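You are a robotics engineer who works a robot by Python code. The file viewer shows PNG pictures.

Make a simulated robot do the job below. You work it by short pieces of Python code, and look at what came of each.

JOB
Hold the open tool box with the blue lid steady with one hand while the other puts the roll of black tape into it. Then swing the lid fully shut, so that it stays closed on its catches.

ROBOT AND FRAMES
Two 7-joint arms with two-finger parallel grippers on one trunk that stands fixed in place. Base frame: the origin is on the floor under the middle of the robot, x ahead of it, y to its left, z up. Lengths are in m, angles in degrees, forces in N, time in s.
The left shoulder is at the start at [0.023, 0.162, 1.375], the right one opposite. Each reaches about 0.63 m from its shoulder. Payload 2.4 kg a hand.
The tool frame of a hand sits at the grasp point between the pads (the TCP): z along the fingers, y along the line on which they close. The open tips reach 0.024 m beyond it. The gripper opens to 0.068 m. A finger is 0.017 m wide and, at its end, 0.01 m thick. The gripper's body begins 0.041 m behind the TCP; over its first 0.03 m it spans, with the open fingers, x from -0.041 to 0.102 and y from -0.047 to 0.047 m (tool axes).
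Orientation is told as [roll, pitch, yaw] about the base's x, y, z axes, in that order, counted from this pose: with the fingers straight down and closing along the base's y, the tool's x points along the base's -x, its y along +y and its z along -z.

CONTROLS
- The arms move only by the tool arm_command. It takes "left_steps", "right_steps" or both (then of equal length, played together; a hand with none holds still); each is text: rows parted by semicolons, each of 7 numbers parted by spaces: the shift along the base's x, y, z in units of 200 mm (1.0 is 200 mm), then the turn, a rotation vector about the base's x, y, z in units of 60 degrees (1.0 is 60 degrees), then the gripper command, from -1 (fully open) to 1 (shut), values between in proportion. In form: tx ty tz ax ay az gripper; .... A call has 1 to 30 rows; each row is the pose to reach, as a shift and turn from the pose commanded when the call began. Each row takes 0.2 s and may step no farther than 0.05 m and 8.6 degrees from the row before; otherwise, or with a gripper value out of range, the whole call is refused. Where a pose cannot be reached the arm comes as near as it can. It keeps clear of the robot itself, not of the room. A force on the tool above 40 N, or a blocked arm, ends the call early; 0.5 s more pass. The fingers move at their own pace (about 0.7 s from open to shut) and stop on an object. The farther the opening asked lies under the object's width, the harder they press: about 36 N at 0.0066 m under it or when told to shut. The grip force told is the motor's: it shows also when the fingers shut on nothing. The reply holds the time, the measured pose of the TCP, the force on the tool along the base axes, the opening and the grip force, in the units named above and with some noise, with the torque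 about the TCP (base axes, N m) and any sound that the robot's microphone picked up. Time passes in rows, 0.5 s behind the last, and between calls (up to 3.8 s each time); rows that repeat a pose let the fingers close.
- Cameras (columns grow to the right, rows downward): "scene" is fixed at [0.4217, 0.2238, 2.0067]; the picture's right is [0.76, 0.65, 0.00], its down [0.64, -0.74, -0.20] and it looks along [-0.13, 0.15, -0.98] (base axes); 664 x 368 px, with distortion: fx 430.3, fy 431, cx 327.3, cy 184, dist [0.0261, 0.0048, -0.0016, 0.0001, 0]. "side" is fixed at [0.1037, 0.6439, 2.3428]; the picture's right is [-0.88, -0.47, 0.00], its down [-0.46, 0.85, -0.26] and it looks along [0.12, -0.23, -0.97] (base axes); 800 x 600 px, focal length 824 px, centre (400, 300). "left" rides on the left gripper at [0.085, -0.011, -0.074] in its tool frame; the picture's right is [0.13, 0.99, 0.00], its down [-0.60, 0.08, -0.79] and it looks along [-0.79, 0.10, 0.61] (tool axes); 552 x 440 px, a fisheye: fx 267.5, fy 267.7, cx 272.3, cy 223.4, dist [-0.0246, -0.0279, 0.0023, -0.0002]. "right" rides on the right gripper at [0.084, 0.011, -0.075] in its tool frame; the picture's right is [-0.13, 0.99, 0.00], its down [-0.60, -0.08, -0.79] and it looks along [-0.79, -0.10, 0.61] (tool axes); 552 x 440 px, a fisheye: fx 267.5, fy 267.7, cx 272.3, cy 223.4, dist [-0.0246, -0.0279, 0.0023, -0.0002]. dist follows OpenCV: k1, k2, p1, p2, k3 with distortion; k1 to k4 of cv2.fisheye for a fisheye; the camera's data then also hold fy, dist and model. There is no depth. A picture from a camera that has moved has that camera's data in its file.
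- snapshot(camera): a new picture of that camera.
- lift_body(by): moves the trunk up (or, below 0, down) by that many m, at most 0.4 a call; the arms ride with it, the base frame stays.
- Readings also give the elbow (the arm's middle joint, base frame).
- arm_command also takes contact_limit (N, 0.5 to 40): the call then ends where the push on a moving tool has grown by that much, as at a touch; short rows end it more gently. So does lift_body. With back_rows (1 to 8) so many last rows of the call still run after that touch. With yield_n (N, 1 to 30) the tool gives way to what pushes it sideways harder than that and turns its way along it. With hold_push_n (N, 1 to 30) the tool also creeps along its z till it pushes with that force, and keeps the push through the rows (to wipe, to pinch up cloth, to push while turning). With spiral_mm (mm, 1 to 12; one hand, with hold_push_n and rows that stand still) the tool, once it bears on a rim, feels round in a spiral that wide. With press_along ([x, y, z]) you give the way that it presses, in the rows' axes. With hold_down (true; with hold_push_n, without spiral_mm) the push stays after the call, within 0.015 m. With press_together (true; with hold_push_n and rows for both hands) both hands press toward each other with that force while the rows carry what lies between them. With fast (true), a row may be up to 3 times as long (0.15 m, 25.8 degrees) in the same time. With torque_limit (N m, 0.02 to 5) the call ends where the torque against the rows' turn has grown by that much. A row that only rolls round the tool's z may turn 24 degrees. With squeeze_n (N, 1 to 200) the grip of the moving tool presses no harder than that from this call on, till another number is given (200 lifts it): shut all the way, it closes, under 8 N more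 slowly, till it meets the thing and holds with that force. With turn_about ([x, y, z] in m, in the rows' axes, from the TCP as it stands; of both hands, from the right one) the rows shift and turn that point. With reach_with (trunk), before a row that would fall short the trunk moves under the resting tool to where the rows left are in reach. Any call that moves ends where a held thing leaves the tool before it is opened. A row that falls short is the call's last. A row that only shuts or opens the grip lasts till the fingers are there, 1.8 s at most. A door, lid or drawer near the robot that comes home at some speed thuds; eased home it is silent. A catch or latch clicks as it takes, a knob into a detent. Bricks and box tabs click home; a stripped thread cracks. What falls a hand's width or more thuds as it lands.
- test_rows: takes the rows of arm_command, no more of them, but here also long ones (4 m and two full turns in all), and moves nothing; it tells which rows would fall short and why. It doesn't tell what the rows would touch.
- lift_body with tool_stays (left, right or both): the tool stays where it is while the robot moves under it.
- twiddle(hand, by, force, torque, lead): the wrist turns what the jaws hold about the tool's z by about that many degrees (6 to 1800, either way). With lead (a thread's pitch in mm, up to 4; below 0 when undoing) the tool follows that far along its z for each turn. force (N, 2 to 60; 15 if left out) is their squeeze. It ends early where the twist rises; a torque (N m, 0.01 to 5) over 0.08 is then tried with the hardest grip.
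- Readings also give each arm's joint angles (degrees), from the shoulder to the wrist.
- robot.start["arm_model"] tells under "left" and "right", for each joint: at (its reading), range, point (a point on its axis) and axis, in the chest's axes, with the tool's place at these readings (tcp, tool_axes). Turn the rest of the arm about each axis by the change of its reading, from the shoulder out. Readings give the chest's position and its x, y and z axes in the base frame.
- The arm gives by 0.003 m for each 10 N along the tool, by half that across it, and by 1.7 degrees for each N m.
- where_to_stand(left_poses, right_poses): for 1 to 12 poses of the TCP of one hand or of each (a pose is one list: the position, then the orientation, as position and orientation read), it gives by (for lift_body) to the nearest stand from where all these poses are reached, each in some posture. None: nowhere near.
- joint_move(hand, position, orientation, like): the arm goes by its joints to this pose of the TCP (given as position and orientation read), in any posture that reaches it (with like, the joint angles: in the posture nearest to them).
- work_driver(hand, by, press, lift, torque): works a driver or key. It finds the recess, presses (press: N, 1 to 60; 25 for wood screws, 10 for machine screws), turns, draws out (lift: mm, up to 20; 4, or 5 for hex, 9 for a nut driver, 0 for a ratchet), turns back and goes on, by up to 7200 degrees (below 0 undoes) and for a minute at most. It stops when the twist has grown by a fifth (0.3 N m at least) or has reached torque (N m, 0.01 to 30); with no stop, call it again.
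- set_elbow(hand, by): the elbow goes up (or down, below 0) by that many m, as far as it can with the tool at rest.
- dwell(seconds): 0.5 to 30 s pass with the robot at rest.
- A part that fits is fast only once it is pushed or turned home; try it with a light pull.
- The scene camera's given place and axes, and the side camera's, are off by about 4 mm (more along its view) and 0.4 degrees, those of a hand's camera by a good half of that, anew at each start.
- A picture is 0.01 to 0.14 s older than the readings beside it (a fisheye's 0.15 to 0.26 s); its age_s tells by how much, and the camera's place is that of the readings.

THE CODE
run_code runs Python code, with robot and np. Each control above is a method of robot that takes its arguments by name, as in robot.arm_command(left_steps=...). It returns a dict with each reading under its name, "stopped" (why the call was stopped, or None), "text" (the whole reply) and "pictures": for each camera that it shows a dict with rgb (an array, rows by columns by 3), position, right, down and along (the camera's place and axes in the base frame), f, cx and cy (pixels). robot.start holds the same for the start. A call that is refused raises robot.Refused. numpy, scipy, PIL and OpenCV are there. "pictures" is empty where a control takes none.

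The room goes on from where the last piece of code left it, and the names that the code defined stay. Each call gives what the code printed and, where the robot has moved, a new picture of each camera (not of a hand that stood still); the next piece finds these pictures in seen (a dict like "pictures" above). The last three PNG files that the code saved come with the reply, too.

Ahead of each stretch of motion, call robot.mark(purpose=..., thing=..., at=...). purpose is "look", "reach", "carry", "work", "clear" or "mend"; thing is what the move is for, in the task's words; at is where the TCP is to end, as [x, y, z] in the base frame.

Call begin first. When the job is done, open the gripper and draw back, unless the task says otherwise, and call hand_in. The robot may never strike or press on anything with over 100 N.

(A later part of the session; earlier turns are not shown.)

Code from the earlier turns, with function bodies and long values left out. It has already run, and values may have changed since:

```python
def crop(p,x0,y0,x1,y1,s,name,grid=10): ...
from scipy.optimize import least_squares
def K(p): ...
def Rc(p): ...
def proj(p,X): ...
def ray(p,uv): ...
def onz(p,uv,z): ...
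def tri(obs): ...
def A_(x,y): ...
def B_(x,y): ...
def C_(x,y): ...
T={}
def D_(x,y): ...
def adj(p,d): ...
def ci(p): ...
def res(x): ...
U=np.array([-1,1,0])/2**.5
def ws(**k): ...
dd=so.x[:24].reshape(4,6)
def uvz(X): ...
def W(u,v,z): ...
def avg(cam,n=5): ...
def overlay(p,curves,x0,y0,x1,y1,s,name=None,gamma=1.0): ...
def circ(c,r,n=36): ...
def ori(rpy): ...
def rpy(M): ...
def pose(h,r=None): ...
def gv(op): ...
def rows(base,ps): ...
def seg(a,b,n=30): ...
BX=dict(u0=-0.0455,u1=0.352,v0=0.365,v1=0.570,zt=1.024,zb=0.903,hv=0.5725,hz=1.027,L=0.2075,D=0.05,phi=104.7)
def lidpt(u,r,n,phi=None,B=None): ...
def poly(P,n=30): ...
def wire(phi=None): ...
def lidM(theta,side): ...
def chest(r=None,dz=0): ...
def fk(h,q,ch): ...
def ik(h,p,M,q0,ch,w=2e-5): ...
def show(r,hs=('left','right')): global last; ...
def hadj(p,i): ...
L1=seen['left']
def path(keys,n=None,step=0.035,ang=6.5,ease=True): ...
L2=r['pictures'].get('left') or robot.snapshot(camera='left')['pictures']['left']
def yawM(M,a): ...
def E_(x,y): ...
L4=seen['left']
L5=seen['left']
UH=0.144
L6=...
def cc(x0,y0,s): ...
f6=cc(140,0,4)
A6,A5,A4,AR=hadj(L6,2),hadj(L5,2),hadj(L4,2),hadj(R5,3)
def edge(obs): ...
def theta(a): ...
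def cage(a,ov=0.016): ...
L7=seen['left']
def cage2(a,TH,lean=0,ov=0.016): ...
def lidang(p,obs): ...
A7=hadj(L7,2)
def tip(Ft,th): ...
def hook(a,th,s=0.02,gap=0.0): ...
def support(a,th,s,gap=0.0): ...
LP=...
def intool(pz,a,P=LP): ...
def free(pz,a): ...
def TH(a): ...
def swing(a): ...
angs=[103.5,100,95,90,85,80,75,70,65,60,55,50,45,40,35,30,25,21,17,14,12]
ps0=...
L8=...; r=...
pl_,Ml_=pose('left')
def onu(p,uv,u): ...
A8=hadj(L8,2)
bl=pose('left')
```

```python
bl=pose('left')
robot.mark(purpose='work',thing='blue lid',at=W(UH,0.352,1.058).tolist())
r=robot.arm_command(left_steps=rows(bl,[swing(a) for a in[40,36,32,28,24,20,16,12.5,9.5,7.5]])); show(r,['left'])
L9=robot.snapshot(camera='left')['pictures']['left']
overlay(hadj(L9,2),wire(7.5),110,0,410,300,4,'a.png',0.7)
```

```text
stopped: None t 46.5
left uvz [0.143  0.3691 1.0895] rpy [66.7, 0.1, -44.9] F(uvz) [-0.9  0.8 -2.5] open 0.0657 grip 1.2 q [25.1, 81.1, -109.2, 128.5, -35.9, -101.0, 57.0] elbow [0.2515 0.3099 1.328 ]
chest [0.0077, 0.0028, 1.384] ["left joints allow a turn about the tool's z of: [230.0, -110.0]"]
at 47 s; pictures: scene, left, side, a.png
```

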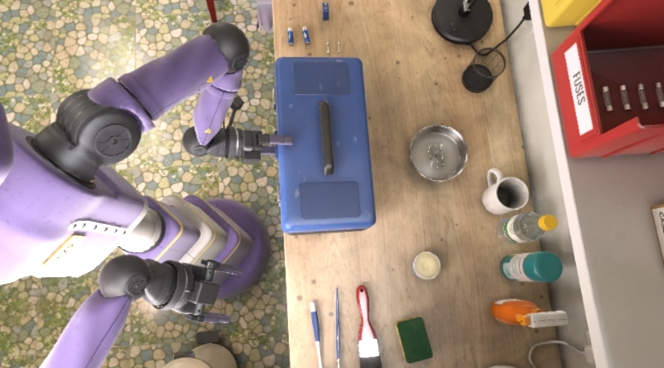

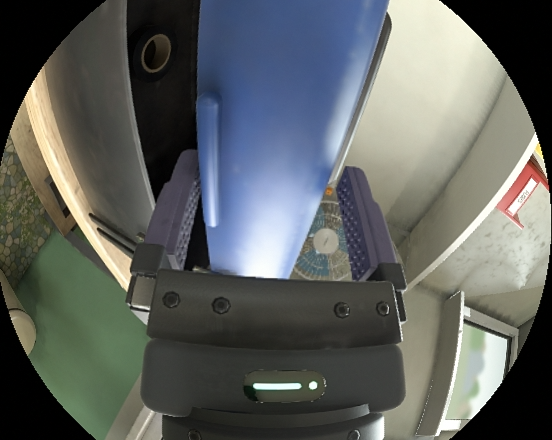

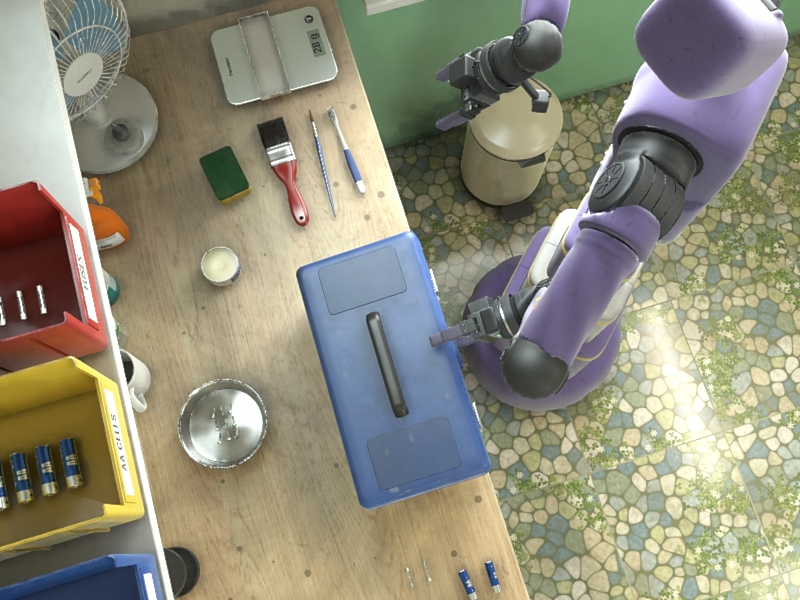

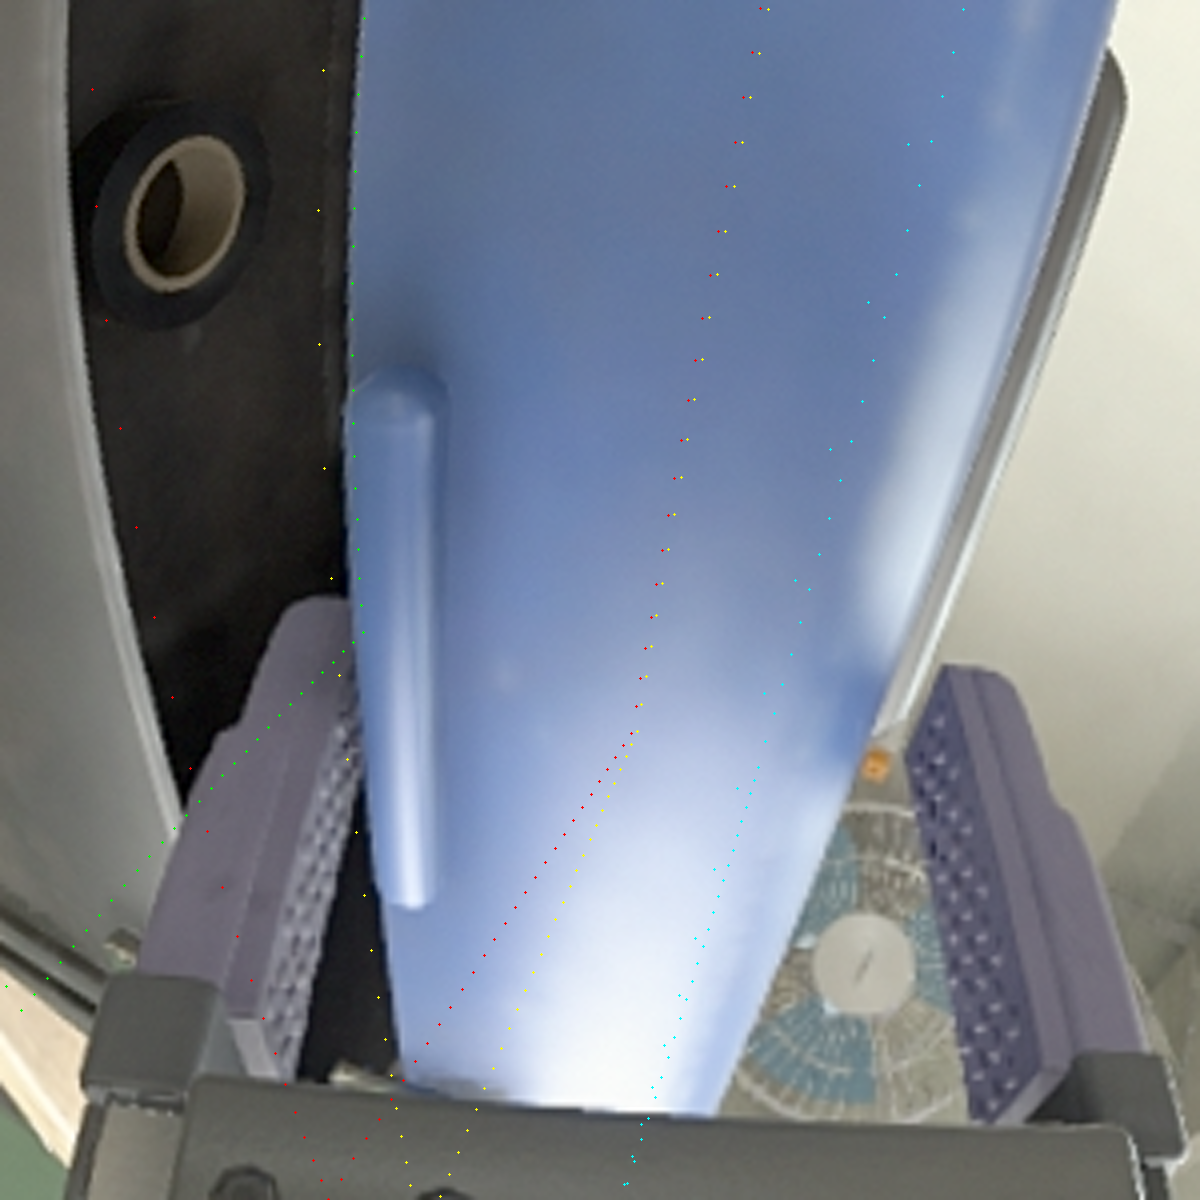

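```python
from scipy.ndimage import map_coordinates, gaussian_filter
from scipy.optimize import minimize
def ringfit(p,c,rad=0.0182):
    im=p['rgb'].astype(float); w=gaussian_filter((im[...,0]-im[...,2])/(im.mean(2)+40)+0.002*im[...,0],0.7)
    q=proj(p,circ(c,rad,60)); q2=proj(p,circ(c,0.0235,60)); q3=proj(p,circ(c,0.0145,60))
    sm=lambda q,s:map_coordinates(w,[q[:,1]+s[1],q[:,0]+s[0]],order=1).mean()
    f=lambda s:-(sm(q,s)-0.7*sm(q2,s)-0.3*sm(q3,s))
    g=[(x,y) for x in range(-9,10) for y in range(-9,10)]; s=min(g,key=f)
    s=minimize(f,np.array(s,float),method='Nelder-Mead',options=dict(initial_simplex=np.array(s)+np.array([[0,0],[.5,0],[0,.5]]))).x
    return proj(p,c)[0]+s,s
tb=W(0.158,0.485,0.926); tt=W(-0.1106,0.5085,0.922)
obsB=[];obsT=[]
for p in(L4,L5,L6,L7,L8,L9): uv,s=ringfit(p,tb); obsB.append((p,uv)); print(uv,s)
for p in(L1,L2): uv,s=ringfit(p,tt); obsT.append((p,uv)); print(uv,s)
def cadj(p,x): A=Rc(p).T; return adj(p,np.r_[A@x[:3],A@x[3:6]])
p9,M9=pose('left'); f9=cc(110,0,4)
def rs(x):
    r=[(proj(cadj(p,x),x[6:9])[0]-uv)/0.6 for p,uv in obsB]+[(proj(cadj(p,x),x[9:12])[0]-uv)/0.8 for p,uv in obsT]
    r+=[(x[9:12]-T['tape'])/0.003,x[:3]/0.002,x[3:6]/np.radians(0.2)]
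    q=proj(cadj(L9,x),[p9+M9@[.0085,s*x[12],x[13]] for s in(-1,1)]+[p9+M9@[-.0085,x[12],x[13]]])
    r+=[((q-[f9(368,603),f9(945,665),f9(905,750)])/2.0).ravel(),[(x[13]-0.024)/0.001]]
    return np.concatenate(r)
s=least_squares(rs,np.r_[np.zeros(6),tb,tt,0.033,0.024],x_scale=1e-3); XC=s.x
print(XC[:3]*1000,np.degrees(XC[3:6]),uvz(XC[6:9]),uvz(XC[9:12]),XC[12:],s.fun.round(1))
f8=cc(10,60,5)
crop(L4,80,40,170,280,5,'a.png'); crop(L5,150,0,210,180,6,'b.png')
print('front rim outer (8,9)',edge([(cadj(L8,XC),f8(193,400)),(cadj(L9,XC),f9(70,400)),(cadj(L9,XC),f9(110,600))]))
for nm,p,a,b_ in(('L6',L6,f6(582,410),f6(500,868)),('L8',L8,f6(265,470),f6(283,978)),('L9',L9,f9(392,410),f9(412,906))):
    p=cadj(p,XC); o,d1=ray(p,a); _,d2=ray(p,b_); d1=uvz(d1);d2=uvz(d2);o=uvz(o)
    d1/=np.linalg.norm(d1[1:]); d2/=np.linalg.norm(d2[1:]); k=0.068/(d1[0]-d2[0]); X=o+k*(d1+d2)/2
    print(nm,k,X,'radius',np.hypot(X[1]-BX['hv'],X[2]-BX['hz']))
print('near tip',uvz(p9+M9@[0,-XC[12],0.024]),'far tip',uvz(p9+M9@[0,XC[12],0.024]))
```

```text
[279.2182  68.6481] [-3.171  -2.1068]
[269.1752  33.1558] [-1.319  -0.9033]
[63.3116 64.2239] [-0.2174 -0.9201]
[75.6298 61.8482] [-0.3316  0.4716]
[127.3647  47.1649] [-4.1312  0.775 ]
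[155.9871  52.8814] [-8.3896 -0.2585]
[292.9397  70.1292] [-1.0363 -1.8674]
[315.5111 156.6317] [-2.8111 -0.3437]
[ 0.0404 -0.9765  0.4826] [-0.057 -0.05  -0.027] [0.1574 0.4831 0.9168] [-0.1125  0.5072  0.922 ] [0.0348 0.0239] [ 0.5 -0.7 -0.2  0.   0.3  0.5 -0.8 -1.4 -0.1 -0.7  0.5  2.  -0.5  1.   0.5 -0.5  0.7 -1.1  0.8  0.  -0.5  0.2 -0.3 -0.3 -0.1 -0.5 -0.2 -0.3 -0.7
 -0.3  0.7 -0.1]
front rim outer (8,9) (array([0.3655, 1.0158]), array([-0.,  0., -0.]))
L6 0.09127311389928947 [0.1503 0.6361 1.229 ] radius 0.21377937274056388
L8 0.06939134852225361 [0.1528 0.4158 1.1712] radius 0.21718808993747957
L9 0.08153839822400745 [0.1527 0.3629 1.0625] radius 0.21605158200167027
near tip [0.1431 0.3774 1.0481] far tip [0.143  0.4049 1.1119]
at 47 s; pictures: a.png, b.png
```

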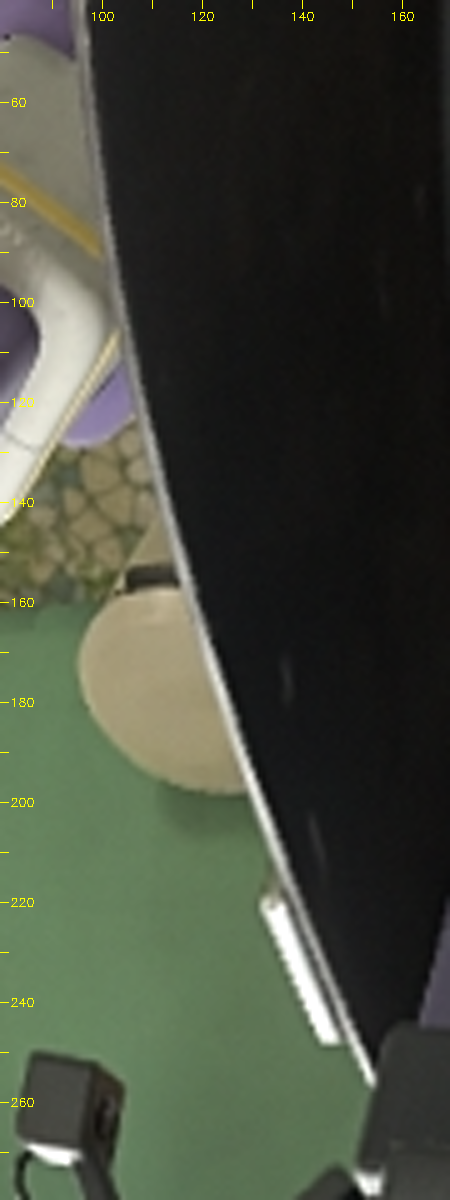

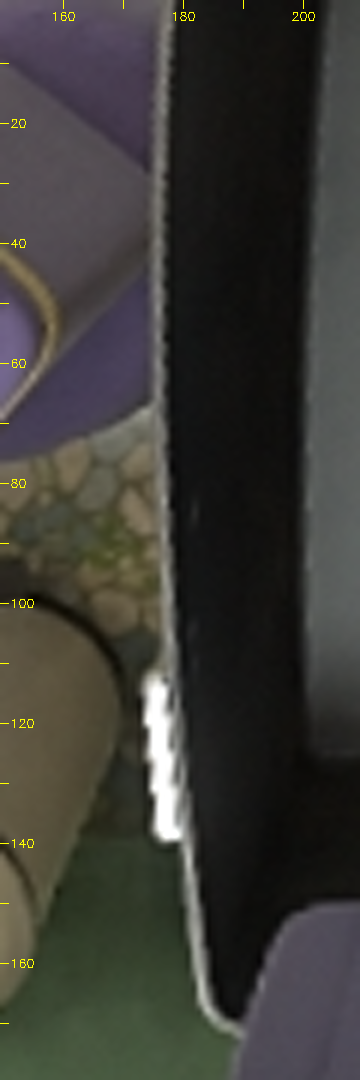

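```python
fa=cc(80,40,5); fb=cc(150,0,6)
ve,er=edge([(cadj(L8,XC),f8(193,400)),(cadj(L9,XC),f9(70,400)),(cadj(L4,XC),fa(183,600)),(cadj(L5,XC),fb(152,400))]); print(ve,er)
bl=pose('left'); nt=bl[0]+bl[1]@[0,-XC[12],0.024]
vf=0.3628
tips=[(0.3745,1.045),(0.3705,1.0405),(0.3668,1.036),(0.364,1.031),(vf,1.026)]+[(vf,z) for z in np.arange(1.022,1.000,-0.003)]
ps=[(bl[0]+W(0.143,v,z)-nt,bl[1],-1) for v,z in tips]
t=robot.test_rows(left_steps=rows(bl,ps))['text']; print(t)
if t.startswith('every') and abs(ve[0]-0.3655)<0.002:
    robot.mark(purpose='work',thing='blue lid',at=ps[-3][0].tolist())
    r=robot.arm_command(left_steps=rows(bl,ps),contact_limit=18); show(r,['left']); print(r['left_ft_torque'])
    L10=robot.snapshot(camera='left')['pictures']['left']
    overlay(cadj(L10,XC),[],110,0,410,300,4,'a.png',0.7)
```

```text
[0.3643 1.0192] [-1.4  1.1  1.8 -1.1]
every row is in reach
stopped: stopped in row 11 (left hand): the force on the tool changed by as much as was asked; the commanded pose now lies on the row's line, as far along as the tool got t 49.3
left uvz [0.1432 0.3548 1.058 ] rpy [68.0, 0.2, -44.9] F(uvz) [0.3 1.1 7. ] open 0.0664 grip 3.3 q [21.0, 72.3, -109.5, 119.7, -36.4, -104.7, 60.8] elbow [0.2372 0.3043 1.2925]
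chest [0.0071, 0.002, 1.3851] ["left joints allow a turn about the tool's z of: [240.0, -110.0]", 'heard: click', "stopped in row 11 (left hand): the force on the tool changed by as much as was asked; the commanded pose now lies on the row's line, as far along as the tool got"]
[0.15, -0.2, -0.06]
at 49 s; pictures: scene, left, side, a.png
```

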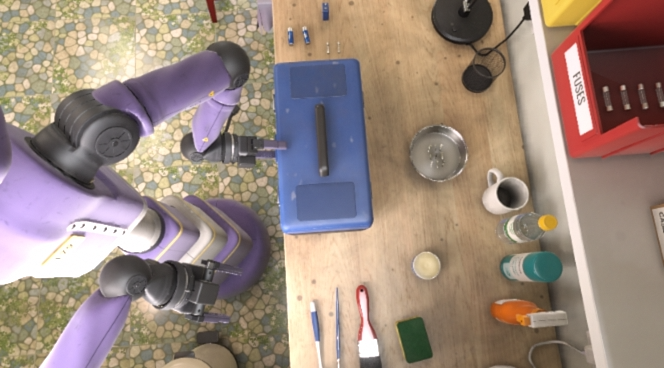

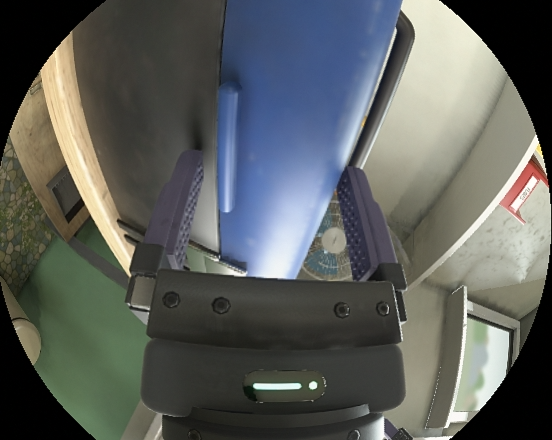

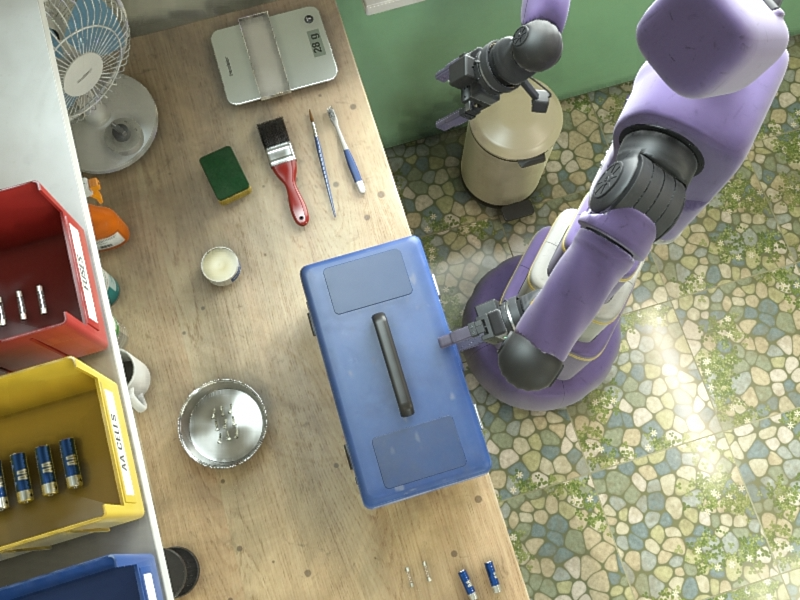

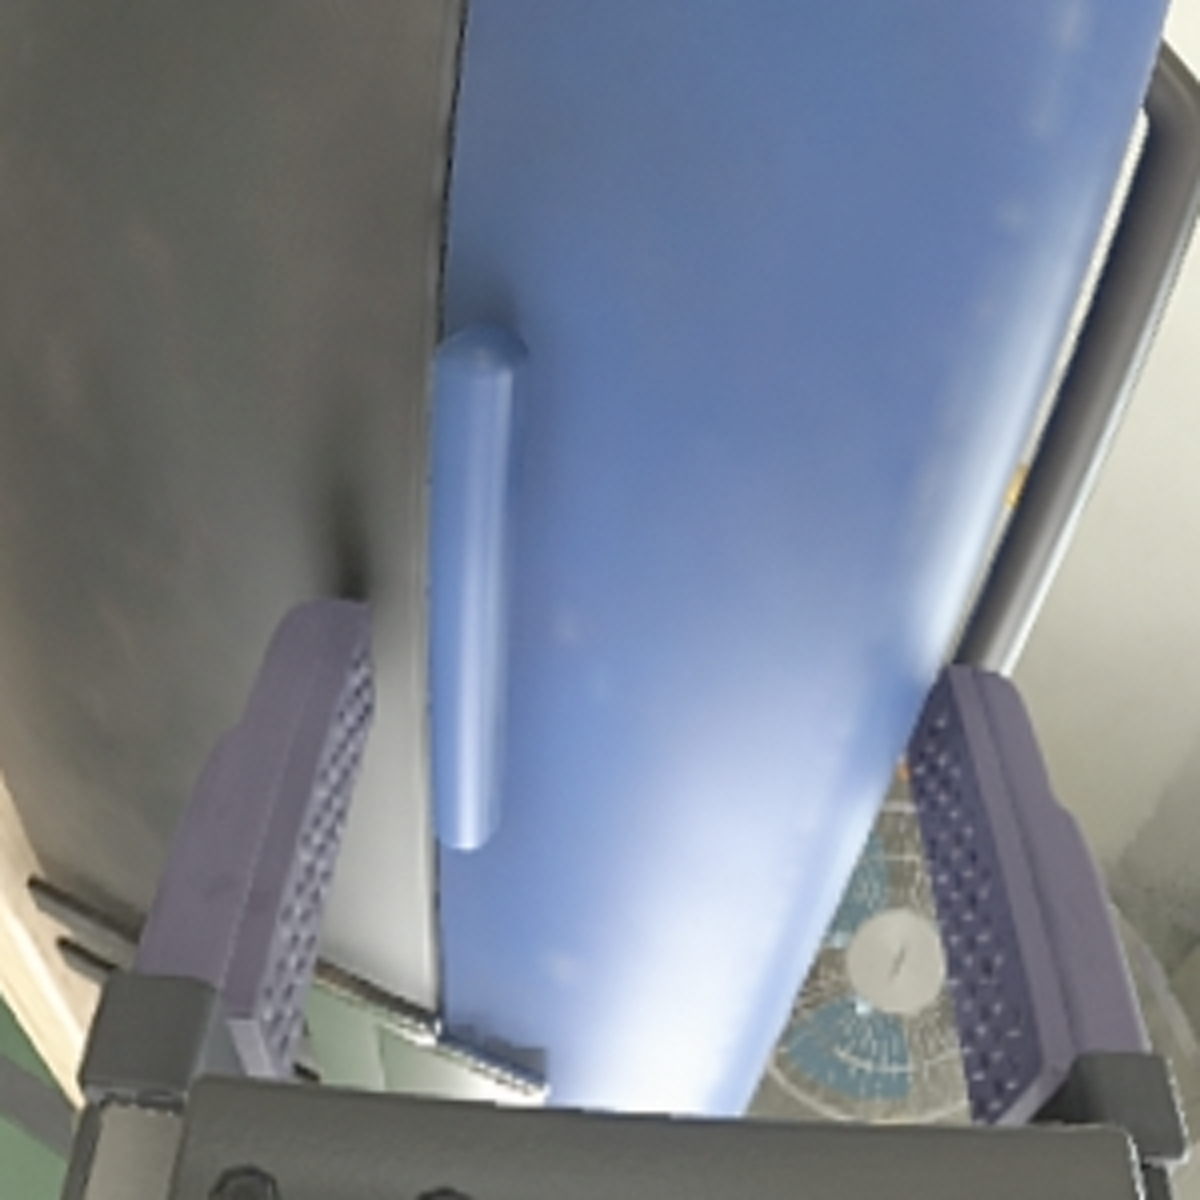

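```python
bl=pose('left'); end=W(0.225,0.29,1.125)
ps=path([(*bl,-1),(bl[0]-0.022*bl[1][:,2]+0.006*U,bl[1],-1),(end,lidM(30,1),-1)],step=0.02)
t=robot.test_rows(left_steps=rows(bl,ps))['text']; print(t,[uvz(p[0]) for p in ps])
if t.startswith('every'):
    robot.mark(purpose='clear',thing='blue lid',at=end.tolist())
    r=robot.arm_command(left_steps=rows(bl,ps)); show(r)
    L11=robot.snapshot(camera='left')['pictures']['left']
    overlay(L11,[],100,0,400,300,4,'a.png',0.7)
    overlay(adj(robot.snapshot(camera='side')['pictures']['side'],dd[1]),wire(0),270,210,520,530,3,'b.png',0.8)
```

```text
every row is in reach [array([0.1446, 0.3456, 1.0611]), array([0.1519, 0.3316, 1.0683]), array([0.1625, 0.3213, 1.0765]), array([0.1738, 0.3116, 1.0856]), array([0.1862, 0.303 , 1.0956]), array([0.2001, 0.2961, 1.1066]), array([0.2161, 0.2914, 1.1186]), array([0.225, 0.29 , 1.125])]
stopped: None t 52.0
left uvz [0.2235 0.2894 1.1224] rpy [58.5, 0.0, -45.0] F(uvz) [ 0.5 -0.1 -0.6] open 0.0654 grip 0.0 q [7.2, 91.9, -120.3, 137.8, -53.2, -105.4, 70.3] elbow [0.2783 0.2899 1.3705]
right uvz [-0.1597  0.2881  1.2811] rpy [-1.1, -37.8, 28.6] F(uvz) [ 0.   0.7 -0.3] open 0.0661 grip 0.1 q [103.9, 9.6, -94.6, 116.5, -117.7, 76.9, -95.3] elbow [-0.3075  0.0546  1.4374]
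chest [0.006, 0.0036, 1.3852] ["left joints allow a turn about the tool's z of: [240.0, -100.0]"]
at 52 s; pictures: scene, left, side, a.png, b.png
```

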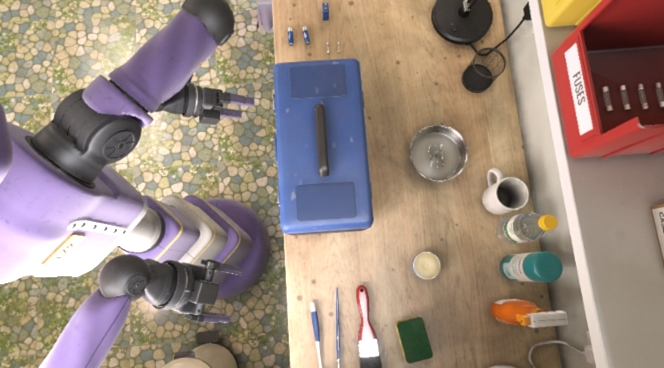

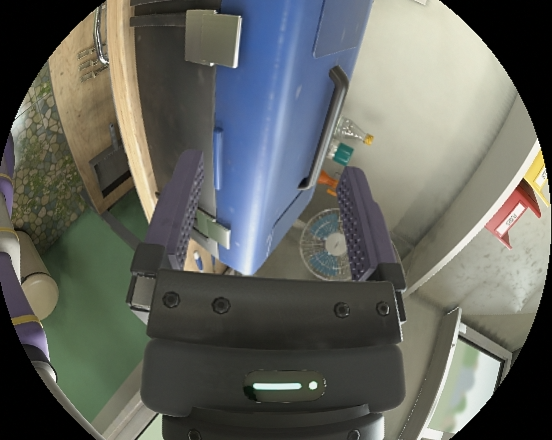

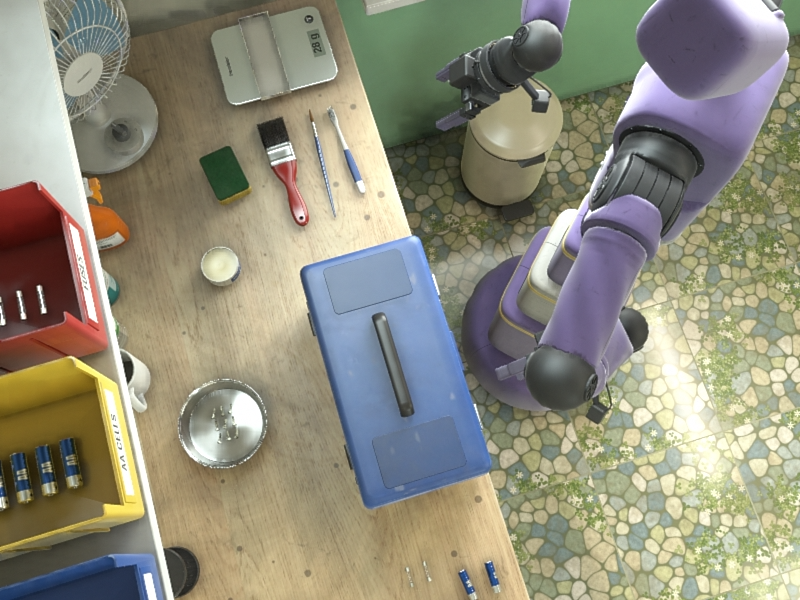

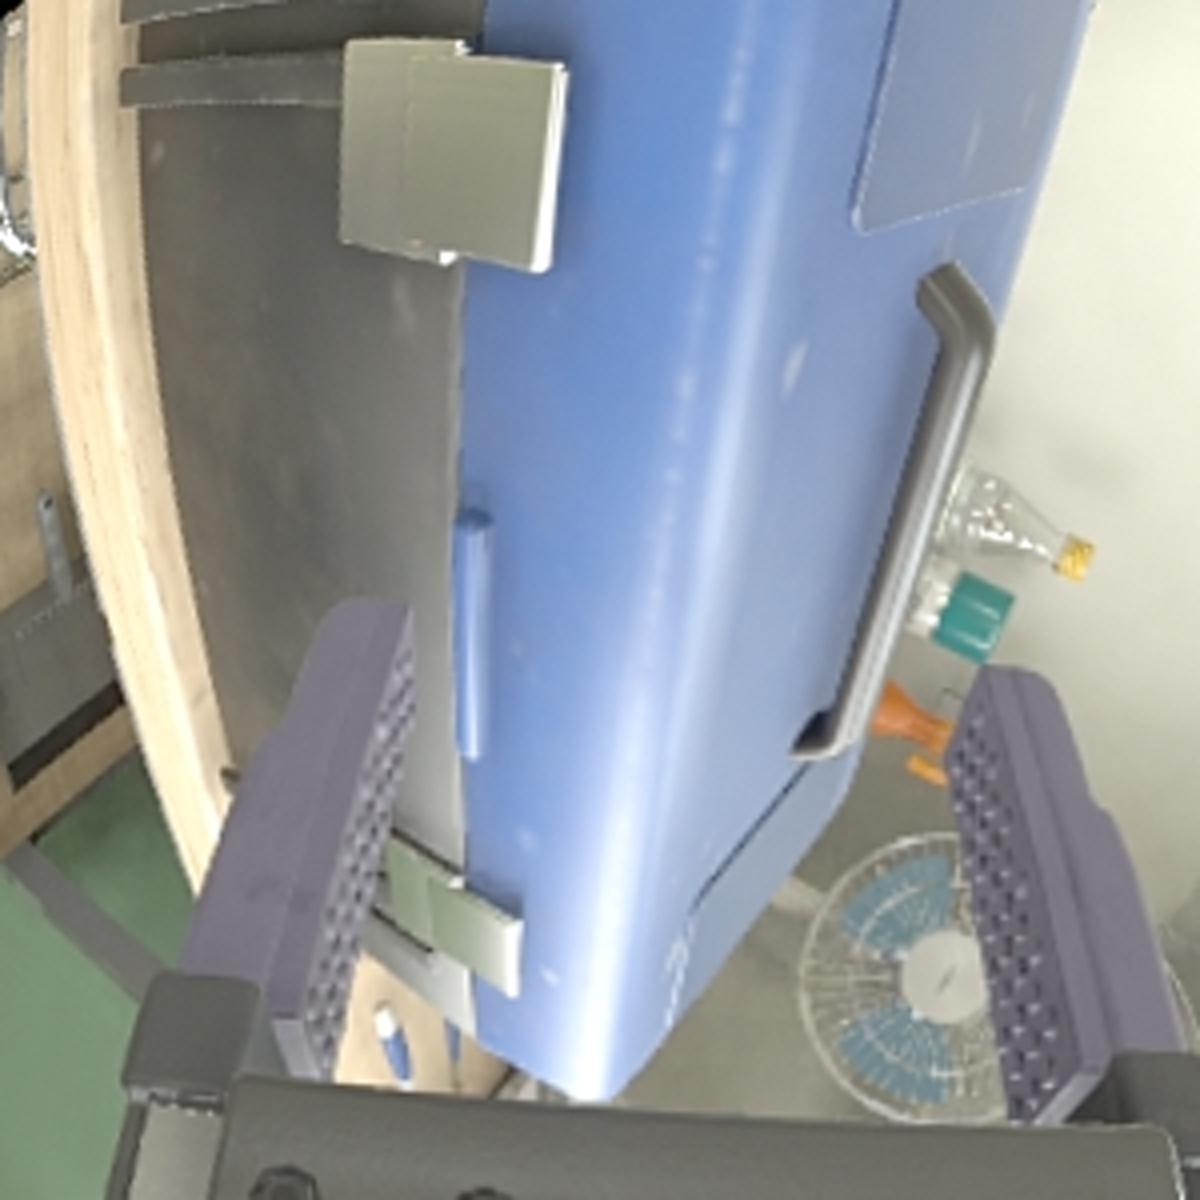

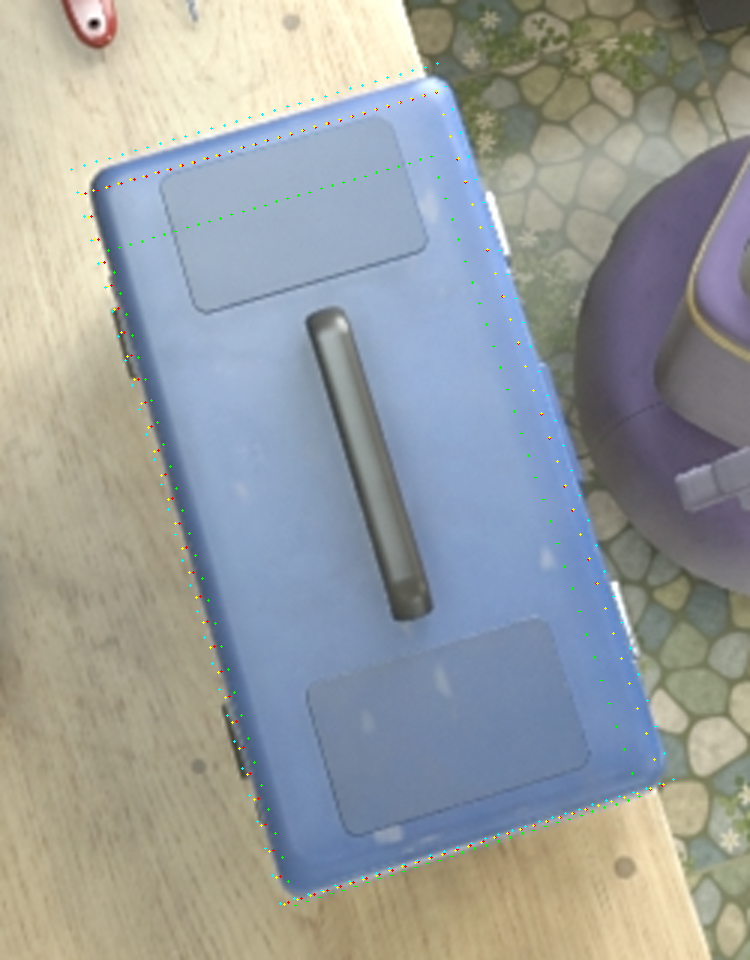

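Request:
hand_in()

```text
Handed in.
```

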